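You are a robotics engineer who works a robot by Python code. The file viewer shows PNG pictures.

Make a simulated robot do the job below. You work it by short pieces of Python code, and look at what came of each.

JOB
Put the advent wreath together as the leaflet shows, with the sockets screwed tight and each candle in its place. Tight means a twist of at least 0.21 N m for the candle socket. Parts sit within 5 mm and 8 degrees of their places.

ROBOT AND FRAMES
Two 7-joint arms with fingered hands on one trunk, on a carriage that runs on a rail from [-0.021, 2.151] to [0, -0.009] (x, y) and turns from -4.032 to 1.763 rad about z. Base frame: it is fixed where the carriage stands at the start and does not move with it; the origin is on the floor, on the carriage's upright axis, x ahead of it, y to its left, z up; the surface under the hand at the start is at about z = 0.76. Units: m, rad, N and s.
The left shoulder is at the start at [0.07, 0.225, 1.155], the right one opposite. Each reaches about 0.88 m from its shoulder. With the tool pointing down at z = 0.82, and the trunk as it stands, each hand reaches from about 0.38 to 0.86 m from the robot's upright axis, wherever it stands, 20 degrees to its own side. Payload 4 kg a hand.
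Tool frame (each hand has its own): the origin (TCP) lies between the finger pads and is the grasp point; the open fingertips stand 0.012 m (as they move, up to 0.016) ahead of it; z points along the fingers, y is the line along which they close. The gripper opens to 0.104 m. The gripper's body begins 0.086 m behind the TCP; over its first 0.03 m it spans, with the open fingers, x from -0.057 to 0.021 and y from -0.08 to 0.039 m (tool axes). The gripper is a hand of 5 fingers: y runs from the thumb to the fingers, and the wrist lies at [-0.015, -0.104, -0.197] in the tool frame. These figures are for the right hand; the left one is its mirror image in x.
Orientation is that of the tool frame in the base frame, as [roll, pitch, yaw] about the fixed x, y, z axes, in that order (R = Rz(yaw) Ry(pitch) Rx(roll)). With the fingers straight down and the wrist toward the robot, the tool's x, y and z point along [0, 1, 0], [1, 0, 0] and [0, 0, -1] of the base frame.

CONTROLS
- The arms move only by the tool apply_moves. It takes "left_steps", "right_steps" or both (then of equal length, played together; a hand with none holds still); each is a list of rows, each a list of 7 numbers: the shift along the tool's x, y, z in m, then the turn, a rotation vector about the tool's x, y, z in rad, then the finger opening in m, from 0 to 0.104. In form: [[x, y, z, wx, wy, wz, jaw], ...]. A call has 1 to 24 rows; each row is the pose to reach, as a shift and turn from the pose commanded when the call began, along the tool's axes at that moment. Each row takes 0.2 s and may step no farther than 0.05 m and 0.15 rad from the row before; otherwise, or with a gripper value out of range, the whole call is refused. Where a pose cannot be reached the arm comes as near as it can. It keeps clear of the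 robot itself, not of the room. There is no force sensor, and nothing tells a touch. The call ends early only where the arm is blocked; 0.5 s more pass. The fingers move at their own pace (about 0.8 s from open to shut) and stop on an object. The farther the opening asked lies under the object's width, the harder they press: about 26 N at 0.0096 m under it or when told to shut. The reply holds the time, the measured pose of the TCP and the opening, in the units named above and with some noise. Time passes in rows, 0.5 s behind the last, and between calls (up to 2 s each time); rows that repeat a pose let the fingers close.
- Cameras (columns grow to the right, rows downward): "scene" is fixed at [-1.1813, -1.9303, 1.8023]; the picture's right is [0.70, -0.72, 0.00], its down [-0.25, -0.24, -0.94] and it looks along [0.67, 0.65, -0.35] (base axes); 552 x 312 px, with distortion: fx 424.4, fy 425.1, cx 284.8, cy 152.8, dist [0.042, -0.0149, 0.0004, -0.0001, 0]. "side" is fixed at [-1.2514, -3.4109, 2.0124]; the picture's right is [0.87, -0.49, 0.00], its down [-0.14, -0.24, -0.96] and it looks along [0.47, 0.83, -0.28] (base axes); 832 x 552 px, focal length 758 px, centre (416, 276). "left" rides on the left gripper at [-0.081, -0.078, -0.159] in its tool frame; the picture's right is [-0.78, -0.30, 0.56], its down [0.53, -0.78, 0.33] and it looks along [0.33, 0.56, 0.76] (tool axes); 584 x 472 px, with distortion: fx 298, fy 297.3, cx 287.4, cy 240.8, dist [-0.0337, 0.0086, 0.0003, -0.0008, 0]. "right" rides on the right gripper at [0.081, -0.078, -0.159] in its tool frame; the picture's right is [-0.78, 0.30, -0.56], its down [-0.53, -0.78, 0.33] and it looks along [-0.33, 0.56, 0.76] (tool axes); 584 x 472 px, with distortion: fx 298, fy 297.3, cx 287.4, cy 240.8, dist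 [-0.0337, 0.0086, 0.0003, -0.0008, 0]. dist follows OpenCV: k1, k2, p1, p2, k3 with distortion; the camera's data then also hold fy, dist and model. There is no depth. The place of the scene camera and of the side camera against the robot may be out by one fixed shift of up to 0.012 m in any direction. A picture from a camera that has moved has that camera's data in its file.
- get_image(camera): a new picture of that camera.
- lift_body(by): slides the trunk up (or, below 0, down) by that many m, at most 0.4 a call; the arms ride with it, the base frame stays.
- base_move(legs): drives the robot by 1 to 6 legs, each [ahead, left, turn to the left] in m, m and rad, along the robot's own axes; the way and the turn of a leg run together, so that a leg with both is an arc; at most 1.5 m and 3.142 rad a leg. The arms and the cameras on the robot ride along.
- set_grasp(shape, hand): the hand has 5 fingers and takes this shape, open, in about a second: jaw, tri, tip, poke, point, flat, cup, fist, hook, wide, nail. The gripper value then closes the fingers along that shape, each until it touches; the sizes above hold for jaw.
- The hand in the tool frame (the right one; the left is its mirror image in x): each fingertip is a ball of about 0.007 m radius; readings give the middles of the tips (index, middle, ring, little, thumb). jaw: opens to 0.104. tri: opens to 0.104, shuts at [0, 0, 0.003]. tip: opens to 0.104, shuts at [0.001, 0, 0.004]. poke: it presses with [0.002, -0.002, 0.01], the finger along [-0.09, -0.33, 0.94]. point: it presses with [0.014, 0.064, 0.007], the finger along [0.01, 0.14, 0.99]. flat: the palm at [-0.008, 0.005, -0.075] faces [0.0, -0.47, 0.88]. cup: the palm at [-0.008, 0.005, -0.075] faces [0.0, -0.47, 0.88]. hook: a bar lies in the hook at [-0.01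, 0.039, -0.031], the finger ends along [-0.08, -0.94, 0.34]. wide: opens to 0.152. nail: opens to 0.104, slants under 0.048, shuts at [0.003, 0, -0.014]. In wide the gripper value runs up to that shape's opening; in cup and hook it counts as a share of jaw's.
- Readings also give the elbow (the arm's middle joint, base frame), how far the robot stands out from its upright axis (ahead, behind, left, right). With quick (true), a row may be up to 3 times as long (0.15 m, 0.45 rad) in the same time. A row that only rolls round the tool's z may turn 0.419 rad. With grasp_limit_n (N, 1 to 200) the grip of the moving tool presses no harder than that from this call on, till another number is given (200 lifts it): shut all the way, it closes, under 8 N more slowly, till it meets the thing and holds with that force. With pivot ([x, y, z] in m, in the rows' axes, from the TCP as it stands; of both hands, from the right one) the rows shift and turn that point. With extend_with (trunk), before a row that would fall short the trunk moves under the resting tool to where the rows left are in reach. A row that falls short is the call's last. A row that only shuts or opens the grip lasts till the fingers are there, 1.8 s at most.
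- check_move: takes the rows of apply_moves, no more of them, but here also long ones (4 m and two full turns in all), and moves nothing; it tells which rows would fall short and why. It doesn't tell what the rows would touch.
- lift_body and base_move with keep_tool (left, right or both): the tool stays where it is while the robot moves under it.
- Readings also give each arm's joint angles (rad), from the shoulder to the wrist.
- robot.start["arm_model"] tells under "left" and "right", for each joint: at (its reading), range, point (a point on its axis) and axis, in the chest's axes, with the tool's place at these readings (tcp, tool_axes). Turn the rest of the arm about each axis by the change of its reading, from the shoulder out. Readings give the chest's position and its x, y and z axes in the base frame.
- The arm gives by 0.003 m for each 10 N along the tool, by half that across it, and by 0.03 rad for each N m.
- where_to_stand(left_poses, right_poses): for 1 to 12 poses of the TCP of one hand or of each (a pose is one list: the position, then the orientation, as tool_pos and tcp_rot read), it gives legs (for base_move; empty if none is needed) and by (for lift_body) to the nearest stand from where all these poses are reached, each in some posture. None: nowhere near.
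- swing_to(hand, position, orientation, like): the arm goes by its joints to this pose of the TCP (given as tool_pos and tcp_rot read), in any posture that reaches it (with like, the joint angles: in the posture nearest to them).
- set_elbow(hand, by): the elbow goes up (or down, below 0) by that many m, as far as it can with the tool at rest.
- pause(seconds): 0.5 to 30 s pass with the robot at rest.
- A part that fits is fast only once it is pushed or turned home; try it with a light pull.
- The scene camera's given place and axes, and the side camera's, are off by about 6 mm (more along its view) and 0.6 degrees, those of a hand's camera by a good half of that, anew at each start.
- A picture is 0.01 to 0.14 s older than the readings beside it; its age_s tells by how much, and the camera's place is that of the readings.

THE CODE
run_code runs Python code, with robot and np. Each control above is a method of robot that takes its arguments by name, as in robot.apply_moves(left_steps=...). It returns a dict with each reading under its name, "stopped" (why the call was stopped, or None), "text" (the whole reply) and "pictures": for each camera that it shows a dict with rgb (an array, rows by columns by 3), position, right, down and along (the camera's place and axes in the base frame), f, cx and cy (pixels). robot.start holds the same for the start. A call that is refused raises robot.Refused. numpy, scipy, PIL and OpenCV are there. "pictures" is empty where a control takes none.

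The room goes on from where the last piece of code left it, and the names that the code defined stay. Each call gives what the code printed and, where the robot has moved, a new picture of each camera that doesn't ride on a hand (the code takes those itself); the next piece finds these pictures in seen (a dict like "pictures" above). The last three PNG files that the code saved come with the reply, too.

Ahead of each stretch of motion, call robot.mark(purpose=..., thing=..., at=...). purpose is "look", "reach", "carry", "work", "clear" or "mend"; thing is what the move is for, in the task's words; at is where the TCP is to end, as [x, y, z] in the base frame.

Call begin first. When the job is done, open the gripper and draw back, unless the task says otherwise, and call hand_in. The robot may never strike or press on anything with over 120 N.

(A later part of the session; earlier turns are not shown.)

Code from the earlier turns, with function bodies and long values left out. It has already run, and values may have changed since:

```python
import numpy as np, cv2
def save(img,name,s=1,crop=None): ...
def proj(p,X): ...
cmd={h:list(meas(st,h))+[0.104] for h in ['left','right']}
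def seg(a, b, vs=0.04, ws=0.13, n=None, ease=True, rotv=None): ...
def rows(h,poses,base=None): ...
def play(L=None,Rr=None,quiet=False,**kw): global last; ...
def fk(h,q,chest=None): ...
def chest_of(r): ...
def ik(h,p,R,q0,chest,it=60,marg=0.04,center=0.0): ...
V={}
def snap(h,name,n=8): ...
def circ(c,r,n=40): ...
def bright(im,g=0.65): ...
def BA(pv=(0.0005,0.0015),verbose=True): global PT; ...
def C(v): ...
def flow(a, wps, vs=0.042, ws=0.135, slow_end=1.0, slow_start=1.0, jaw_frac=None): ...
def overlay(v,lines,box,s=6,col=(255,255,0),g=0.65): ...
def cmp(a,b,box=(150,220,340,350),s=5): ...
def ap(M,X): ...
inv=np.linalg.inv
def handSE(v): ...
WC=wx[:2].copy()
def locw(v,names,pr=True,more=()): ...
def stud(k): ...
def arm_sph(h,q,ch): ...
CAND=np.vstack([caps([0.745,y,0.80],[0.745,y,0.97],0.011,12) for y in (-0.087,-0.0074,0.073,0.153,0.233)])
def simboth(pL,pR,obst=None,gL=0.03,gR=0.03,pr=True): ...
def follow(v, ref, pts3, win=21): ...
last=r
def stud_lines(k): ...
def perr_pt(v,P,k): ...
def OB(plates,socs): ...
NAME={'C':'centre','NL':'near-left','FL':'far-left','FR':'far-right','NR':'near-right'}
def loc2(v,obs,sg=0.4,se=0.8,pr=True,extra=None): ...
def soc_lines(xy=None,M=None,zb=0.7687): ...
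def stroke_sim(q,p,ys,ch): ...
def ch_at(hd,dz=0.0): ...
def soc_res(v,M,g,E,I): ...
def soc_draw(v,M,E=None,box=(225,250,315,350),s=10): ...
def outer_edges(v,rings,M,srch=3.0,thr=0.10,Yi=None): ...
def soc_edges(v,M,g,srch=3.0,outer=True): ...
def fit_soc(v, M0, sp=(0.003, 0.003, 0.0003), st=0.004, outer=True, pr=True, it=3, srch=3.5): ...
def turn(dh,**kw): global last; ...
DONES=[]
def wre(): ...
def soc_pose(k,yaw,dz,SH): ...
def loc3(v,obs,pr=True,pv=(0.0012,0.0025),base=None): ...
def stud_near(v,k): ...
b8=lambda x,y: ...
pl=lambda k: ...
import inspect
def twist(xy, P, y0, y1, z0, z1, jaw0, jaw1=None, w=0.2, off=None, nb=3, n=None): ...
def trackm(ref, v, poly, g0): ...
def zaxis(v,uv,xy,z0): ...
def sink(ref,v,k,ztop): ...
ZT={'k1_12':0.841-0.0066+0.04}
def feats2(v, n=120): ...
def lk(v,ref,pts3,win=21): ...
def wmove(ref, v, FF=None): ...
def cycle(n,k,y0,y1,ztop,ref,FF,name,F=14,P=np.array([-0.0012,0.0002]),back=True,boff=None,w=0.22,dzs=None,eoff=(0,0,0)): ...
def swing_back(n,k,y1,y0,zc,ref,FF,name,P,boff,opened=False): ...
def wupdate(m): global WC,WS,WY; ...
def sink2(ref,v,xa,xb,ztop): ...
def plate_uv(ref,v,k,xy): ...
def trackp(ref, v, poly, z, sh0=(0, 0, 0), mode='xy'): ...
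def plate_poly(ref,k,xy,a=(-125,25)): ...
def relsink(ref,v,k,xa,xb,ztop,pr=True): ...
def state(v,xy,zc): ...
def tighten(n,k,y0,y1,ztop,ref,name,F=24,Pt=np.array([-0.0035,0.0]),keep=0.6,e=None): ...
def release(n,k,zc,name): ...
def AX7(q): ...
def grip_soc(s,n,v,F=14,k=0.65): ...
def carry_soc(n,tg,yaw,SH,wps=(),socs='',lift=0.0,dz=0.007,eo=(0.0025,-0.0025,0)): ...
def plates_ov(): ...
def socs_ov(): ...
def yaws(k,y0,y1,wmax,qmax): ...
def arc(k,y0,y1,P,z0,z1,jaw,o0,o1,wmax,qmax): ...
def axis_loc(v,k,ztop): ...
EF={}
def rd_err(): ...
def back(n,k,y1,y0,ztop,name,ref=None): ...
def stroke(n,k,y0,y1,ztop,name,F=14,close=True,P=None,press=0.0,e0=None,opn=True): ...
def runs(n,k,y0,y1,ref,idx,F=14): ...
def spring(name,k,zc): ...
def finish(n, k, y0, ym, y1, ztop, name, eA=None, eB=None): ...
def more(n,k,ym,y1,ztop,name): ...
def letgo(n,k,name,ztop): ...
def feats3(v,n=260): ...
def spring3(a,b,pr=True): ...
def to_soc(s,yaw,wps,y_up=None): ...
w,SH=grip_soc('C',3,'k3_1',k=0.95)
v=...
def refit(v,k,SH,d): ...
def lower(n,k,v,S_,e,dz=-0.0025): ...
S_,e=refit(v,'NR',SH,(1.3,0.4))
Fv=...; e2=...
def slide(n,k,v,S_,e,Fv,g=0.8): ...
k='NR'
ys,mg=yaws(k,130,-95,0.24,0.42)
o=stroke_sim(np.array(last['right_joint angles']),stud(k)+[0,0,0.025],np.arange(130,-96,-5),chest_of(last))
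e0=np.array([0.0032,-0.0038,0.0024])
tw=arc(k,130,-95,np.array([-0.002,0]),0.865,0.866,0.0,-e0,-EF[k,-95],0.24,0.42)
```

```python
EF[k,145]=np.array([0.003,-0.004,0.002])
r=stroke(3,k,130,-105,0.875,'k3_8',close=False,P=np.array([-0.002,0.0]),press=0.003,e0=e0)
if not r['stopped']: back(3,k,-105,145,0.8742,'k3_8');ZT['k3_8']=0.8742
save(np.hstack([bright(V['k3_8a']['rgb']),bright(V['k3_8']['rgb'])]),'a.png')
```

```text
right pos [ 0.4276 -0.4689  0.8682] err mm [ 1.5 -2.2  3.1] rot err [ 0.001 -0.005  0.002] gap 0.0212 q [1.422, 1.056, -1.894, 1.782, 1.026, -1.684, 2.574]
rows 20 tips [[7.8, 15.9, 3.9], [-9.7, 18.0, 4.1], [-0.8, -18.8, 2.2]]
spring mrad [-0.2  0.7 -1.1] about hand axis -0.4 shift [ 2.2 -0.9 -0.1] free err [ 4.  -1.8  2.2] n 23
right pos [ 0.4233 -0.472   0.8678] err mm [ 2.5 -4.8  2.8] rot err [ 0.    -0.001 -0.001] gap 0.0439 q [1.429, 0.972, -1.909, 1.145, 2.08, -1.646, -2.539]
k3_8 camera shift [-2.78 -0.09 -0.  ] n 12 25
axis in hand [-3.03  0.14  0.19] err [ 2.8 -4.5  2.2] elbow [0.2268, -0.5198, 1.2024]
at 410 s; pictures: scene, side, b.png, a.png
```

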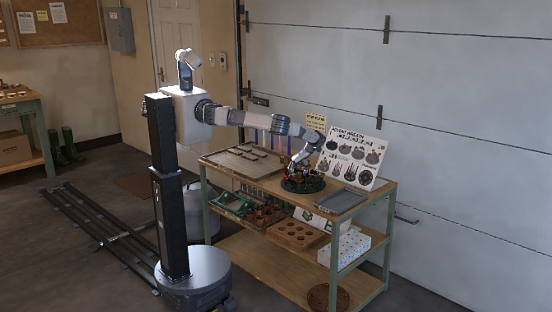

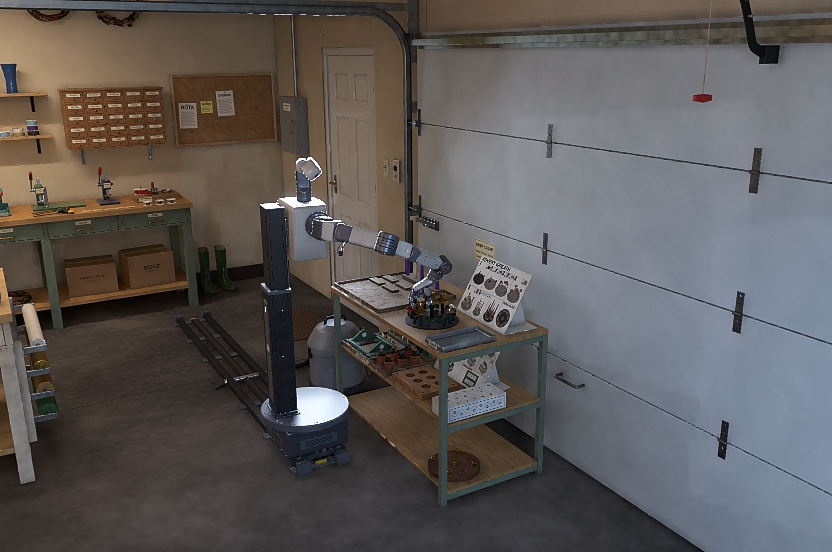

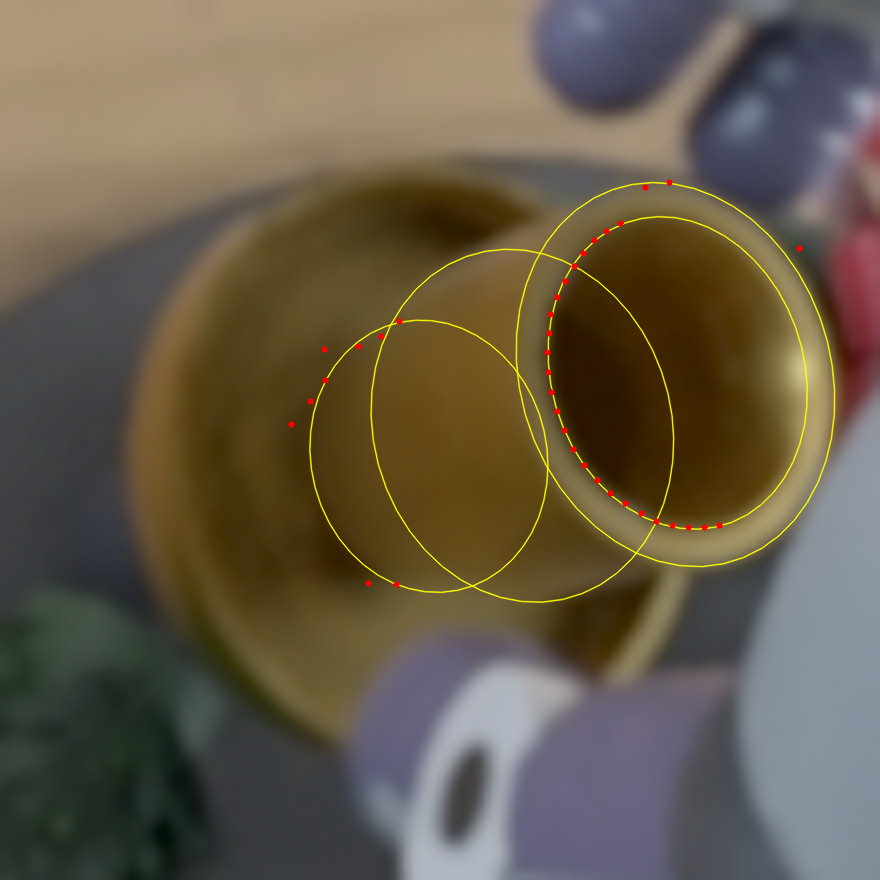

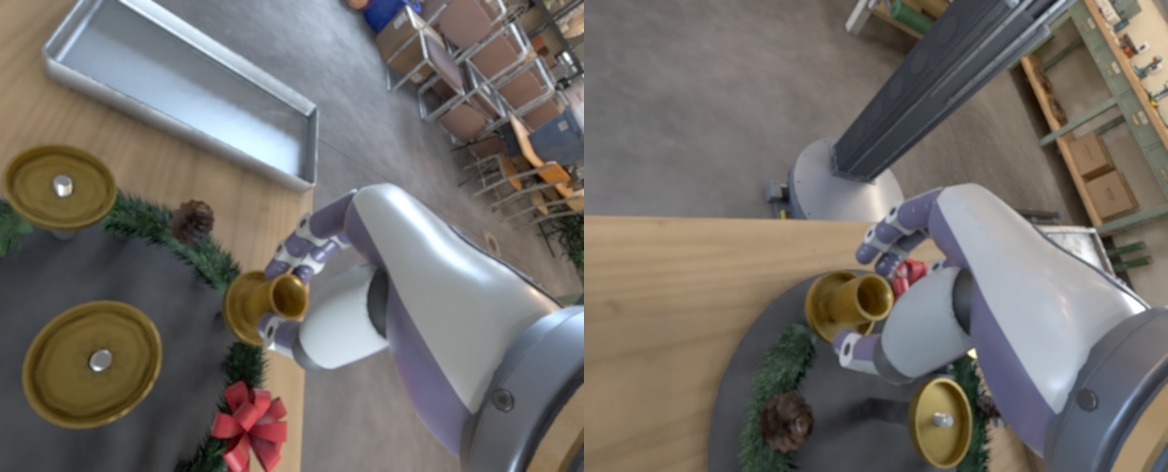

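```python
ref,ok=runs(3,'NR',145,-105,'k3_8',(9,10,11));print(ref,ok,{a:round(float(z),5) for a,z in ZT.items() if a[:2]=='k3'})
save(cmp('k3_8',ref,(205,230,335,360),6),'c.png')
```

```text
right pos [ 0.4267 -0.4704  0.8669] err mm [ 3.  -2.4  3. ] rot err [-0.003 -0.005 -0.003] gap 0.0212 q [1.36, 1.066, -1.817, 1.782, 0.998, -1.71, 2.566]
rows 21 tips [[8.4, 14.5, 3.3], [-8.8, 18.1, 3.3], [-1.4, -19.4, 2.5]]
spring mrad [ 0.2  0.3 -3.6] about hand axis -2.7 shift [0.4 1.  0.3] free err [ 3.2 -2.8  2.6] n 23
right pos [ 0.4251 -0.4688  0.8656] err mm [ 4.1 -2.1  1.6] rot err [ 0.006 -0.001 -0.001] gap 0.0444 q [1.4, 0.97, -1.866, 1.141, 2.063, -1.655, -2.534]
k3_9 n 7 d [ 0.58  2.18  0.22 -3.16  3.37  1.09] med res 0.07
axis in hand [-0.51 -0.65 -0.68] err [ 3.4 -2.5  1.5] elbow [0.2312, -0.5185, 1.2002]
rel k3_8->k3_9 dz -0.91 mm plate shift [-0.04 -0.01] rim shift [-0.08 -0.7 ] off-line [0.07 0.21] res 0.7 1.1
sink k3_8->k3_9 dz -0.95 mm off-line px [0.1  0.29] res 0.6 scale 0.015
right pos [ 0.4303 -0.4693  0.865 ] err mm [ 6.3 -1.7  2.2] rot err [-0.001 -0.002  0.002] gap 0.0223 q [1.302, 1.065, -1.752, 1.772, 0.972, -1.721, 2.543]
rows 21 tips [[8.1, 15.6, 3.1], [-8.8, 17.8, 2.6], [0.1, -18.8, 2.5]]
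spring mrad [-0.2  1.9 -0.2] about hand axis 1.0 shift [-0.7  0.8  1.3] free err [ 3.6 -2.6  1.5] n 25
right pos [ 0.4243 -0.4714  0.866 ] err mm [ 3.9 -2.7  2.3] rot err [0.003 0.    0.003] gap 0.0451 q [1.381, 0.977, -1.824, 1.138, 2.037, -1.679, -2.532]
k3_10 n 11 d [-0.34  0.56 -0.32  1.08 -1.9  -1.06] med res 0.1
axis in hand [-3.76  0.85 -0.03] err [ 3.4 -4.   1.4] elbow [0.2253, -0.5185, 1.1913]
rel k3_9->k3_10 dz -0.99 mm plate shift [ 0.17 -0.16] rim shift [ 0.22 -0.91] off-line [0.03 0.09] res 1.0 1.0
sink k3_9->k3_10 dz -1.26 mm off-line px [-0.07 -0.21] res 0.7 scale -0.021
right pos [ 0.4292 -0.4709  0.8651] err mm [ 5.2 -3.4  3. ] rot err [ 0.001 -0.002 -0.004] gap 0.0199 q [1.292, 1.065, -1.733, 1.768, 0.972, -1.731, 2.543]
rows 21 tips [[9.3, 14.5, 3.9], [-9.0, 17.8, 4.2], [-0.5, -18.6, 2.6]]
spring mrad [ 3.1  0.3 -6. ] about hand axis -4.6 shift [-0.7  0.7  0.3] free err [ 2.6 -3.8  2.7] n 28
right pos [ 0.4242 -0.4694  0.864 ] err mm [ 3.8 -2.2  1.4] rot err [ 0.001 -0.002  0.005] gap 0.0446 q [1.417, 0.967, -1.892, 1.141, 2.072, -1.651, -2.538]
k3_11 n 11 d [ 0.45  0.43  1.45 -0.82 -0.43  1.46] med res 0.15
axis in hand [-1.39 -0.22 -0.86] err [ 3.9 -3.   0.6] elbow [0.2282, -0.5203, 1.1957]
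rel k3_10->k3_11 dz -0.60 mm plate shift [-0.25  0.01] rim shift [-0.01 -0.41] off-line [-0.09 -0.26] res 0.8 0.9
sink k3_10->k3_11 dz -0.55 mm off-line px [0.04 0.12] res 0.7 scale 0.020
k3_11 True {'k3_8': 0.8742, 'k3_9': 0.87327, 'k3_10': 0.87214, 'k3_11': 0.87156}
at 445 s; pictures: scene, side, c.png
```

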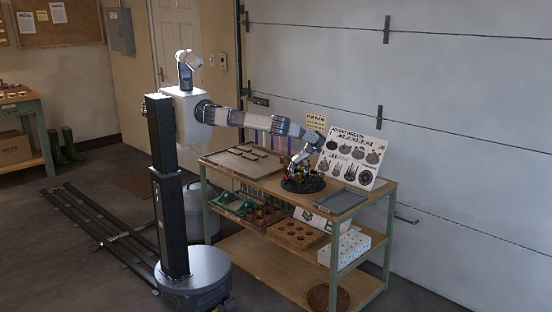

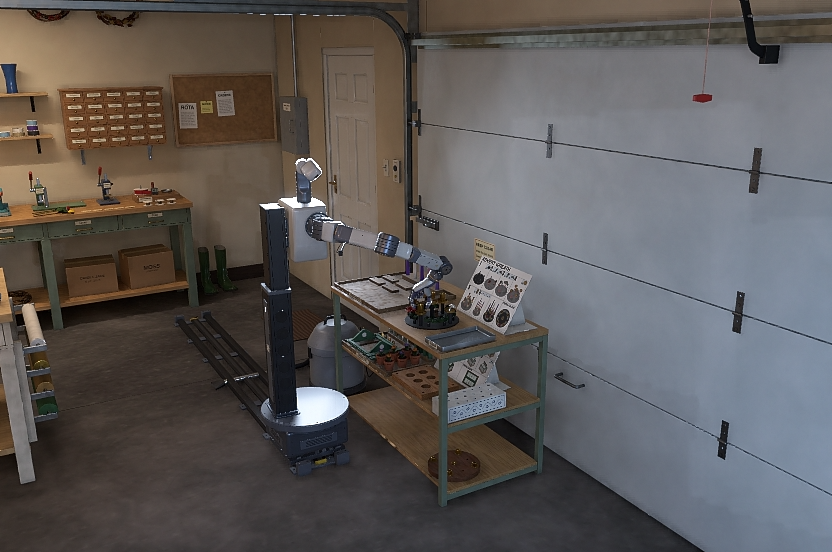

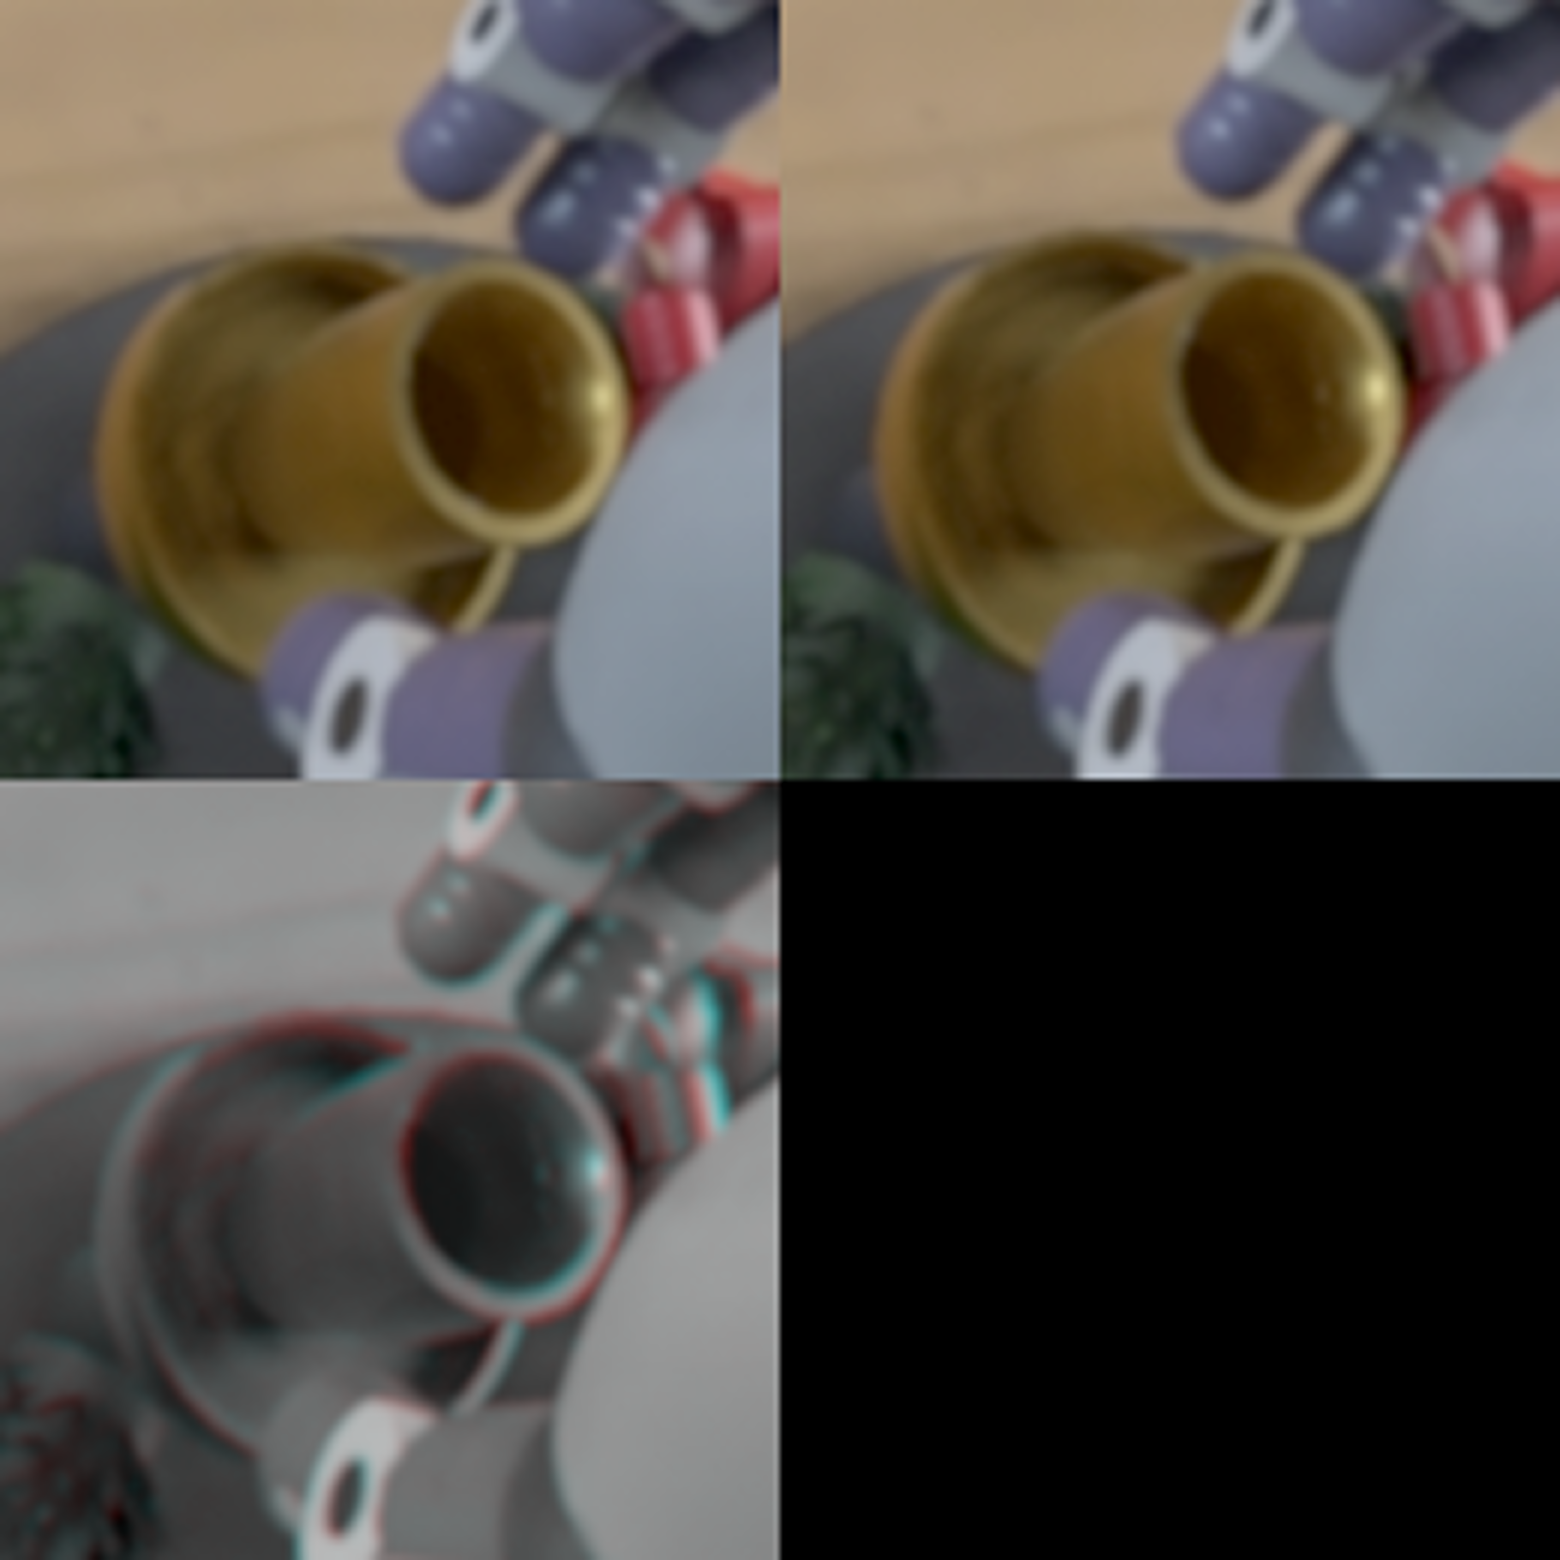

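```python
EF['NR',145]=np.array([0.0035,-0.0033,0.0012])
r=finish(3,'NR',145,18,-62,ZT[ref],'t3')
save(np.hstack([overlay(v_,[],(205,240,325,360),5) for v_ in ('k3_11a','t3ma','t3a')]),'a.png')
```

```text
right pos [ 0.426  -0.4657  0.8629] err mm [ 4.9 -2.   0.7] rot err [ 0.    -0.004  0.007] gap 0.0211 q [1.316, 1.499, -1.854, 1.824, 1.461, -0.41, -0.086]
rows 11 tips [[8.6, 15.1, 4.5], [-8.3, 16.7, 3.9], [-0.8, -20.3, 2.5]]
right pos [ 0.4282 -0.4668  0.8644] err mm [ 4.1 -1.8  2.6] rot err [-0.006 -0.008  0.014] gap 0.0173 q [1.213, 1.264, -1.731, 1.997, 0.593, -1.374, 1.986]
rows 11 tips [[10.2, 11.8, 3.6], [-9.5, 18.3, 3.6], [-6.9, -18.3, 2.5]]
at 452 s; pictures: scene, side, a.png
```

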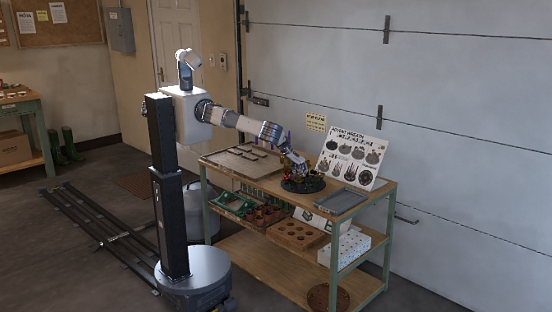

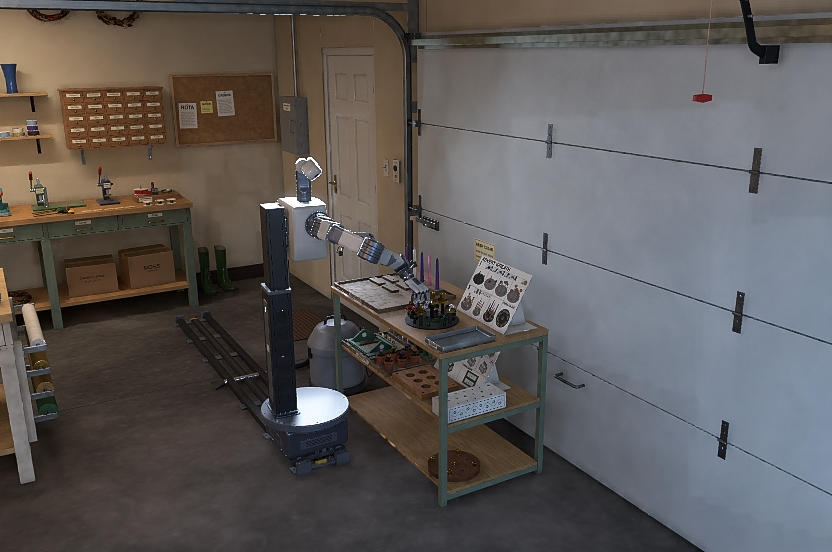

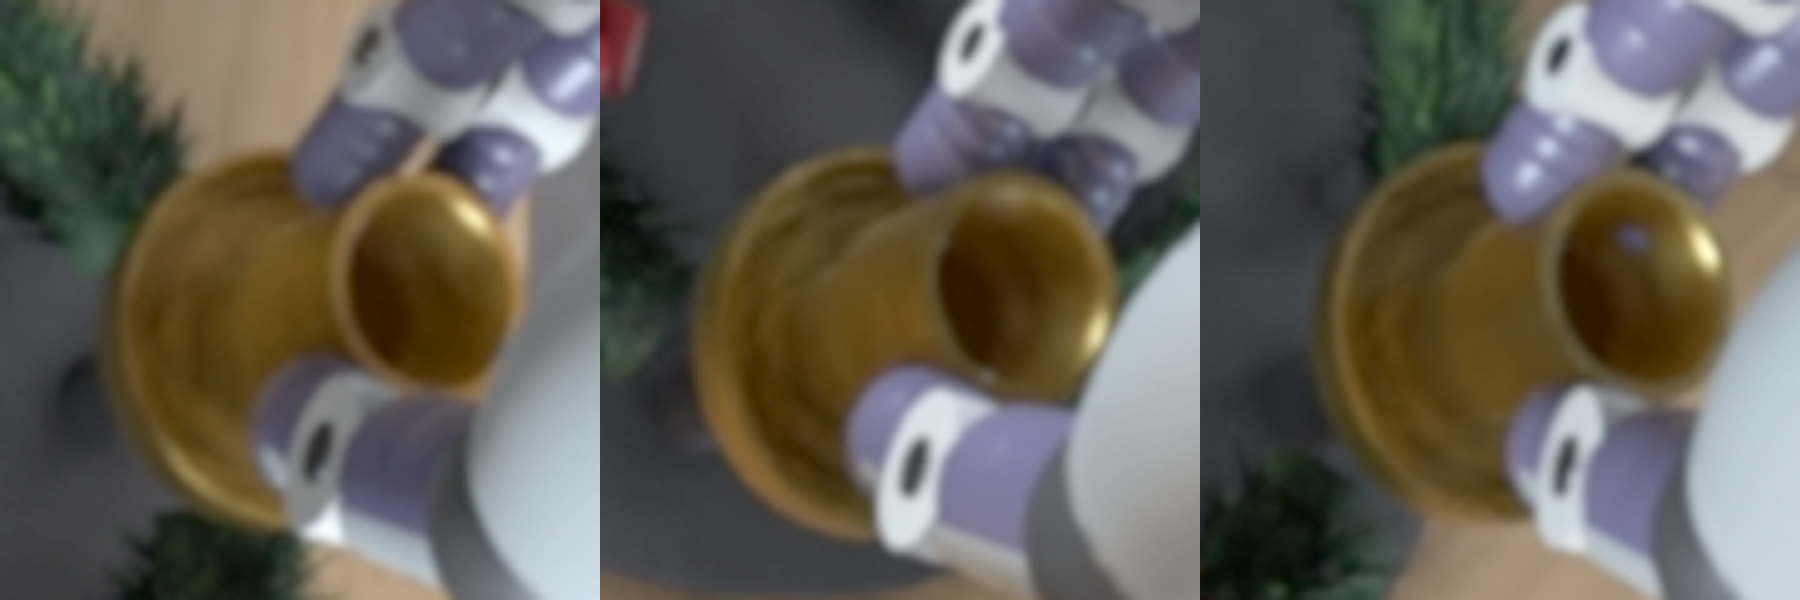

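```python
def letgo(n,k,name,refb=None):
    c=cmd['right'];qa=np.array(last['right_joint angles'])
    robot.mark(purpose='clear',thing='candle socket %d'%n,at=c[0].round(3).tolist())
    r=play(Rr=[[c[0],c[1],0.046]]);snap('right',name+'b',12);w,d=spring3(name+'a',name+'b');print('twist about %.2f N m'%(w[2]/0.03),'dq',np.round((np.array(r['right_joint angles'])-qa)*1e3))
    save(cmp(name+'a',name+'b',(205,230,335,360),6),'c.png');return w
letgo(3,'NR','t3')
locw('t3b',[]);save(overlay('t3b',plates_ov()+socs_ov()+sum([stud_lines(j)[:1] for j in NAME],[])+[circ([*WC,0.766],0.1327,80)],(0,0,584,472),3),'a.png')
```

```text
right pos [ 0.4274 -0.4684  0.8632] err mm [ 3.3 -3.4  1.4] rot err [-0.004 -0.002  0.001] gap 0.0469 q [1.213, 1.264, -1.731, 1.993, 0.6, -1.379, 1.99]
t3a n 56 rot [ 1.7 -4.5 11.3] shift [-1.88  0.69  0.69] sd rot [0.24 0.45 0.27] med px 0.10
t3a n 124 rot [ 2.2 -3.9 11.5] shift [-1.89  0.7   0.7 ] sd rot [0.12 0.08 0.14] med px 0.10
   readings rot [ 4.  -4.1 13. ] shift [-1.5  1.   1.2]
twist about 0.38 N m dq [ 0.  0.  0. -4.  7. -5.  4.]
t3b dv [-0.45  0.38  0.58 -1.36 -0.23 -0.85] res [] edge 10 0.33
at 454 s; pictures: scene, side, c.png, a.png
```

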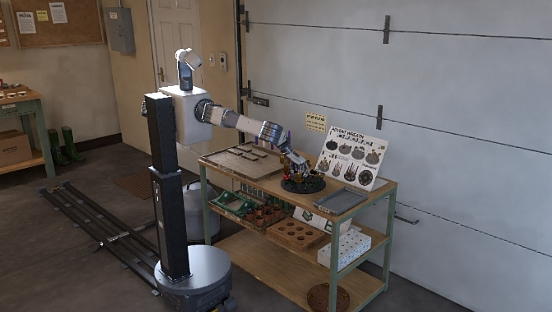

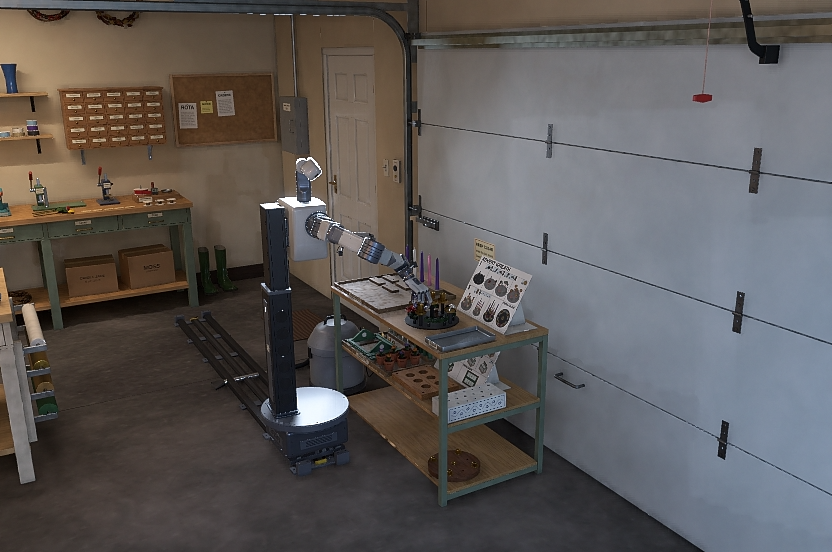

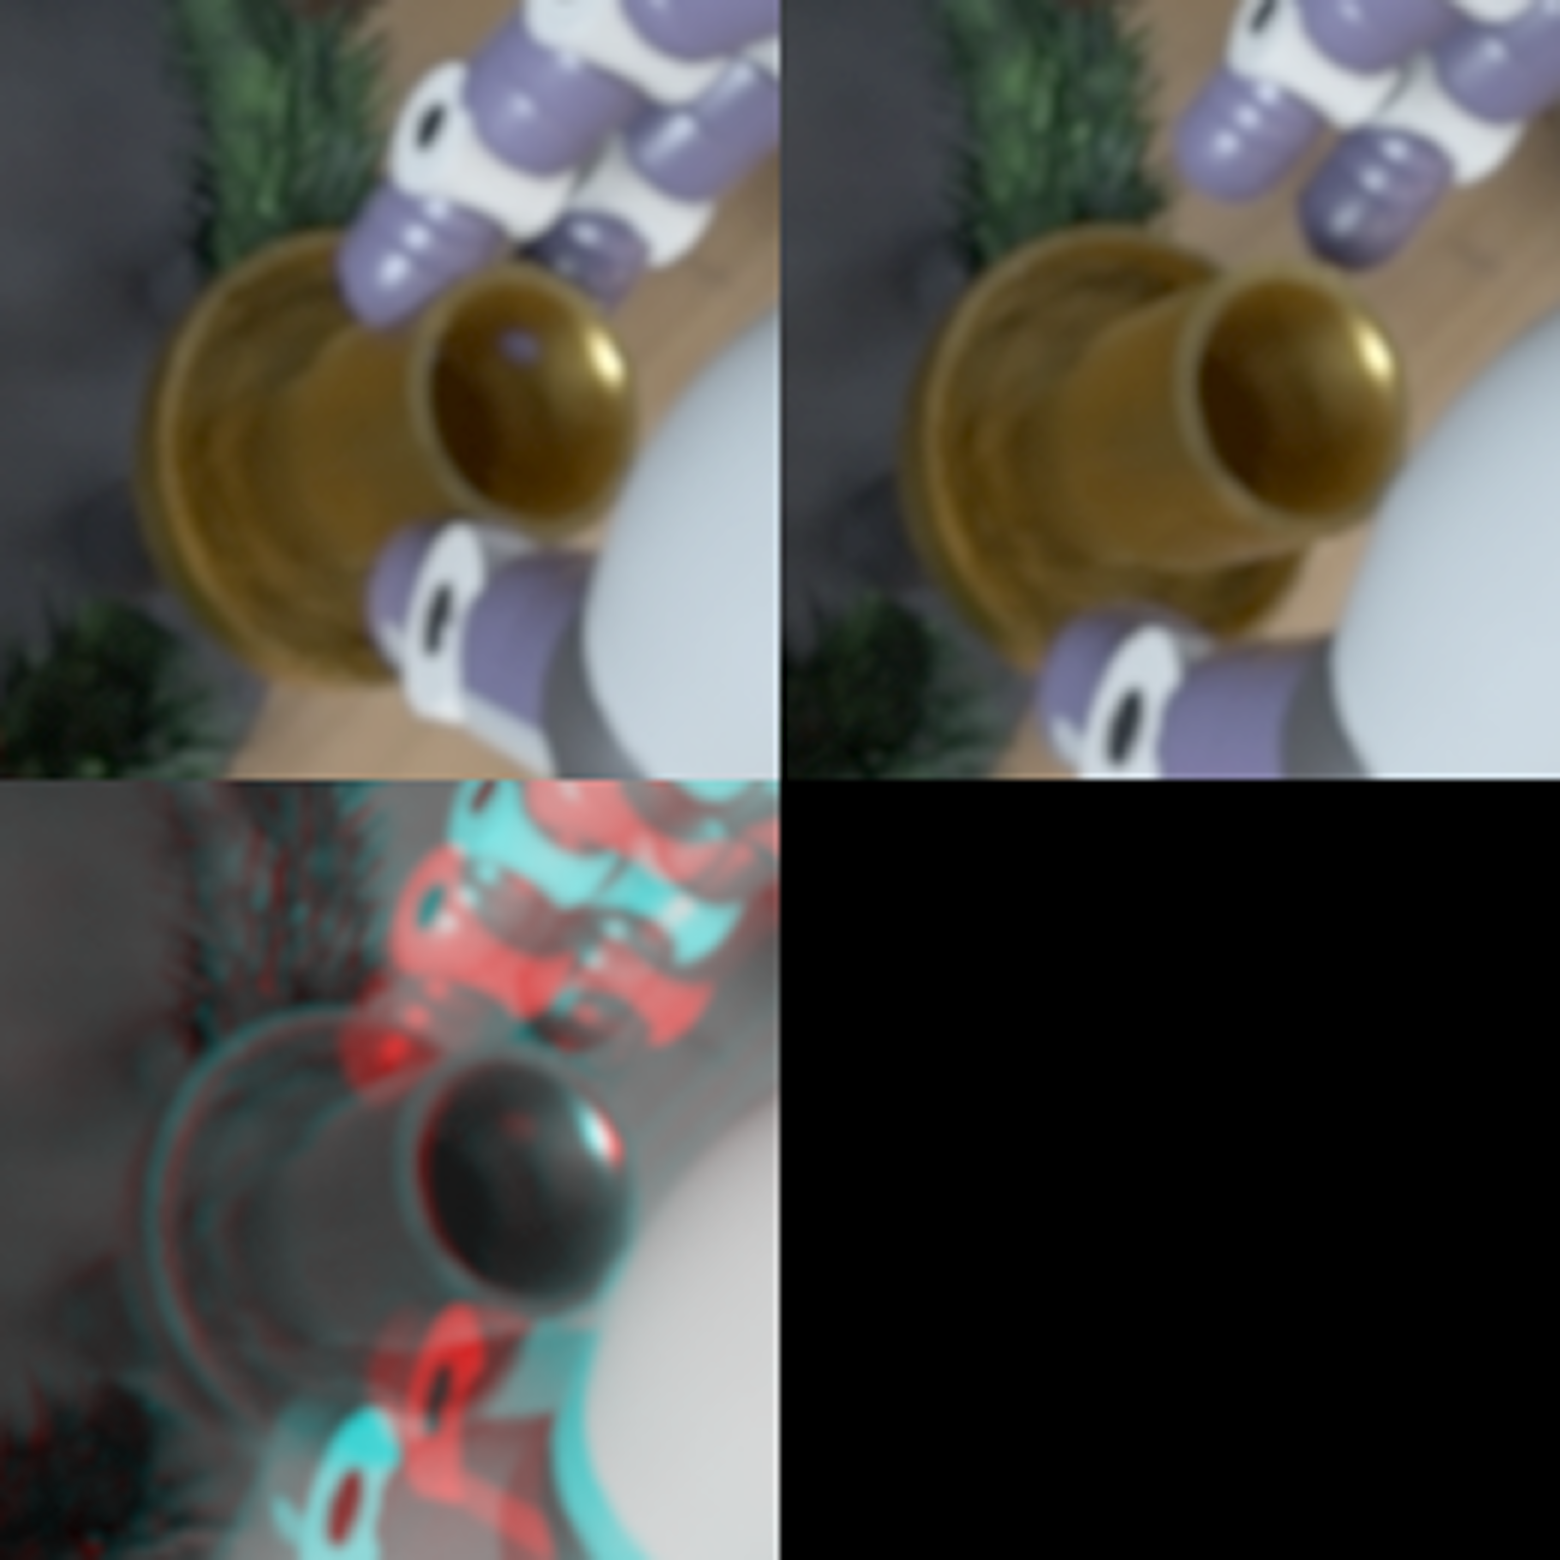

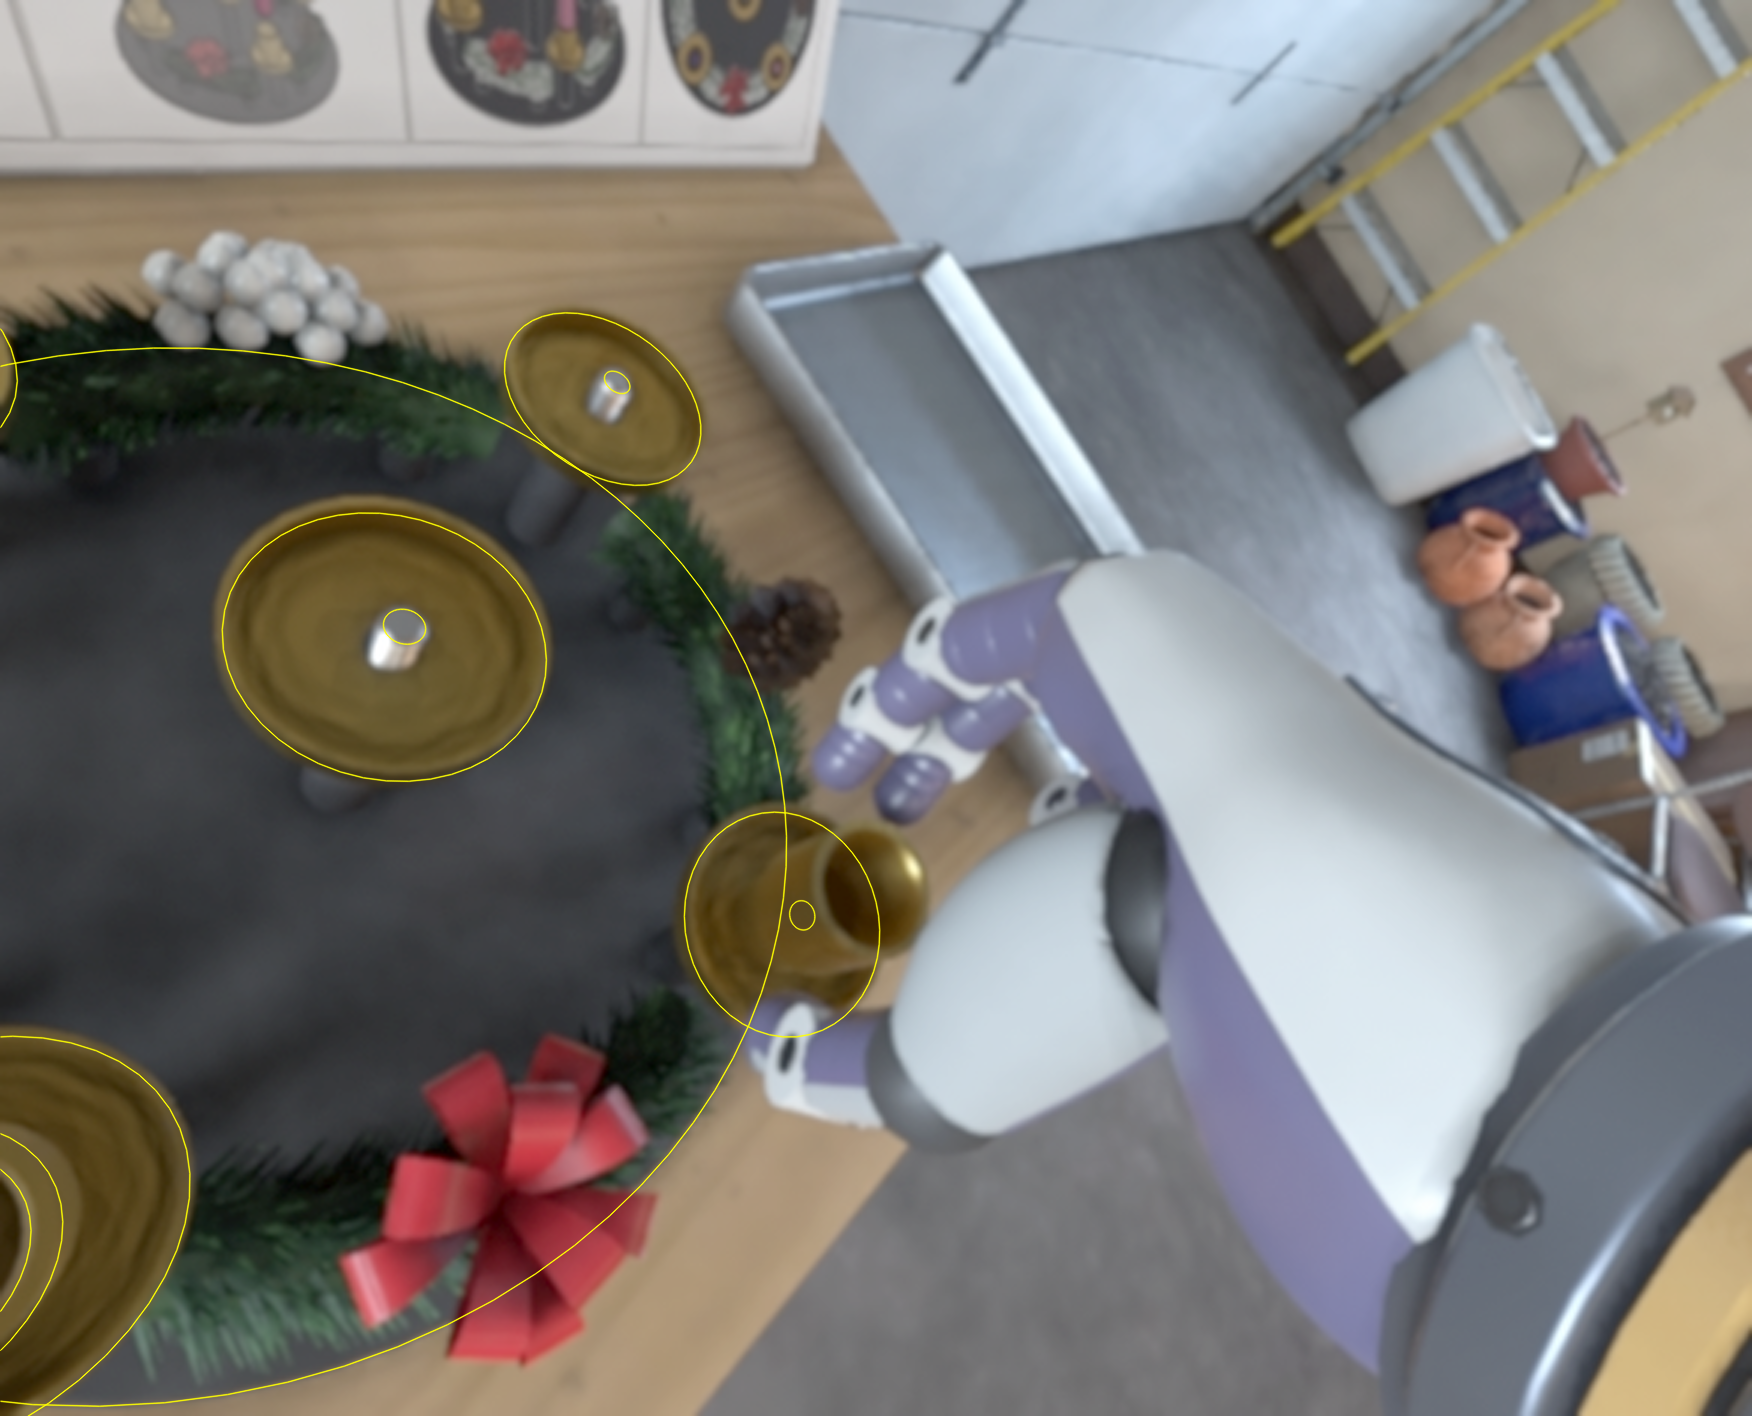

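```python
DONES.append('NR');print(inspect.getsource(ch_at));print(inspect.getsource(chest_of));print(chest_of(last));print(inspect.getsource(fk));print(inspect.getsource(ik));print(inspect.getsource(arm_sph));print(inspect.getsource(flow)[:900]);print({k_:PT[k_] for k_ in PT if k_[0]=='w'});print(CAND[::max(1,len(CAND)//15)])
```

```text
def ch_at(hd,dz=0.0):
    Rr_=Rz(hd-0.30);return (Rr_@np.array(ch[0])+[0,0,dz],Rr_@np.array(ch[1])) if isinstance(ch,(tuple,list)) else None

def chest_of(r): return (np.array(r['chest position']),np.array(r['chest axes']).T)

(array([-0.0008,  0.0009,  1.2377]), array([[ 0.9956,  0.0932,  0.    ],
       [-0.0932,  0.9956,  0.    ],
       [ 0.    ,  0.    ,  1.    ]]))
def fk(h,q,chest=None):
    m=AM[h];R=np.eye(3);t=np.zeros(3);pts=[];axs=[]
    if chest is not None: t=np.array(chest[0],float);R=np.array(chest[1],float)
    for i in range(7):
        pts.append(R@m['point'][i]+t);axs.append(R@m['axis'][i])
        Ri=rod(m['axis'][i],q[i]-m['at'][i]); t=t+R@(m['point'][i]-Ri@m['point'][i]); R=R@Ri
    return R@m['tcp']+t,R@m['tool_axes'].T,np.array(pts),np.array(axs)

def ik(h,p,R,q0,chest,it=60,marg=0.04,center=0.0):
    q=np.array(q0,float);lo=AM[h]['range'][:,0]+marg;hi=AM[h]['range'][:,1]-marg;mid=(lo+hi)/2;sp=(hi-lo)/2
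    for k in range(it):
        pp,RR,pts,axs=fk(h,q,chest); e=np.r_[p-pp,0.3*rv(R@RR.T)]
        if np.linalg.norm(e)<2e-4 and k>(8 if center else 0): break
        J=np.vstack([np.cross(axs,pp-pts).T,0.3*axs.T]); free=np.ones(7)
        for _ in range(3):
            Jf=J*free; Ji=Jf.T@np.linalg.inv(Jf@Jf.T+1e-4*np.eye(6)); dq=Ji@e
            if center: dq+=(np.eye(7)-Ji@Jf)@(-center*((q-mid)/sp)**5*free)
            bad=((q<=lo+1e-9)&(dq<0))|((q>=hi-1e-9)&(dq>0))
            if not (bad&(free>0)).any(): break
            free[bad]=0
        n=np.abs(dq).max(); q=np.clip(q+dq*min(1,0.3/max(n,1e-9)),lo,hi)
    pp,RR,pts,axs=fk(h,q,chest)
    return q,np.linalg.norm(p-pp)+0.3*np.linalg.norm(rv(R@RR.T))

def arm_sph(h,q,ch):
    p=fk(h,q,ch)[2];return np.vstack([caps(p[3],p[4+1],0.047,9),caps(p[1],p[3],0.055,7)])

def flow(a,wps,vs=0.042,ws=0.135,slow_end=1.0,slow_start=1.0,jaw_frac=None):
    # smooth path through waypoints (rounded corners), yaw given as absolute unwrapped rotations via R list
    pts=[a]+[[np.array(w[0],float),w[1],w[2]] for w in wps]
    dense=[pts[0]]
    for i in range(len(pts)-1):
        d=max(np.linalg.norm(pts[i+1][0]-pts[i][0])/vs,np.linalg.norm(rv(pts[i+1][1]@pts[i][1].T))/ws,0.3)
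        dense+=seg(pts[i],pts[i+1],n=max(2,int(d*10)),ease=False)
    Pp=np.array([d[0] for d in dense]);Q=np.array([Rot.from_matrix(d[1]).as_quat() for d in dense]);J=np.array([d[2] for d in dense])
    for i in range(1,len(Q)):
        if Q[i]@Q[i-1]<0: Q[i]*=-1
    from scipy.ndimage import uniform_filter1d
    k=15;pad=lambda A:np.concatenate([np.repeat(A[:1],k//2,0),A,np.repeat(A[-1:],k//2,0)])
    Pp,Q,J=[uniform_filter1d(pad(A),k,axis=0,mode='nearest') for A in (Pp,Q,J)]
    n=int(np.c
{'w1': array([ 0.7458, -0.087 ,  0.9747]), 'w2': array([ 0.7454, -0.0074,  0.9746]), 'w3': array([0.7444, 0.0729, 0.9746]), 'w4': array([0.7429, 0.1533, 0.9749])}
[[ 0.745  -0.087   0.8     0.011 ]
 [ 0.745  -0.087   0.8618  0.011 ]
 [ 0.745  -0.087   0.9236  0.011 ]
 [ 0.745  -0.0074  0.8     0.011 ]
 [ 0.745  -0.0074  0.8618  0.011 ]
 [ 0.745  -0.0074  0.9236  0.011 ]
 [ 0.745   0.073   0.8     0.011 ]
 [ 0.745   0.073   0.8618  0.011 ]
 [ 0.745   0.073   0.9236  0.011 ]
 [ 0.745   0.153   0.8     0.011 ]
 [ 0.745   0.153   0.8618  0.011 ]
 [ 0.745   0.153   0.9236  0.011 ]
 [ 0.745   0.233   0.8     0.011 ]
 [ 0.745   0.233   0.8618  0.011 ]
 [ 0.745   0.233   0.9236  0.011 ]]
at 454 s; pictures: none, as the robot has not moved
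```

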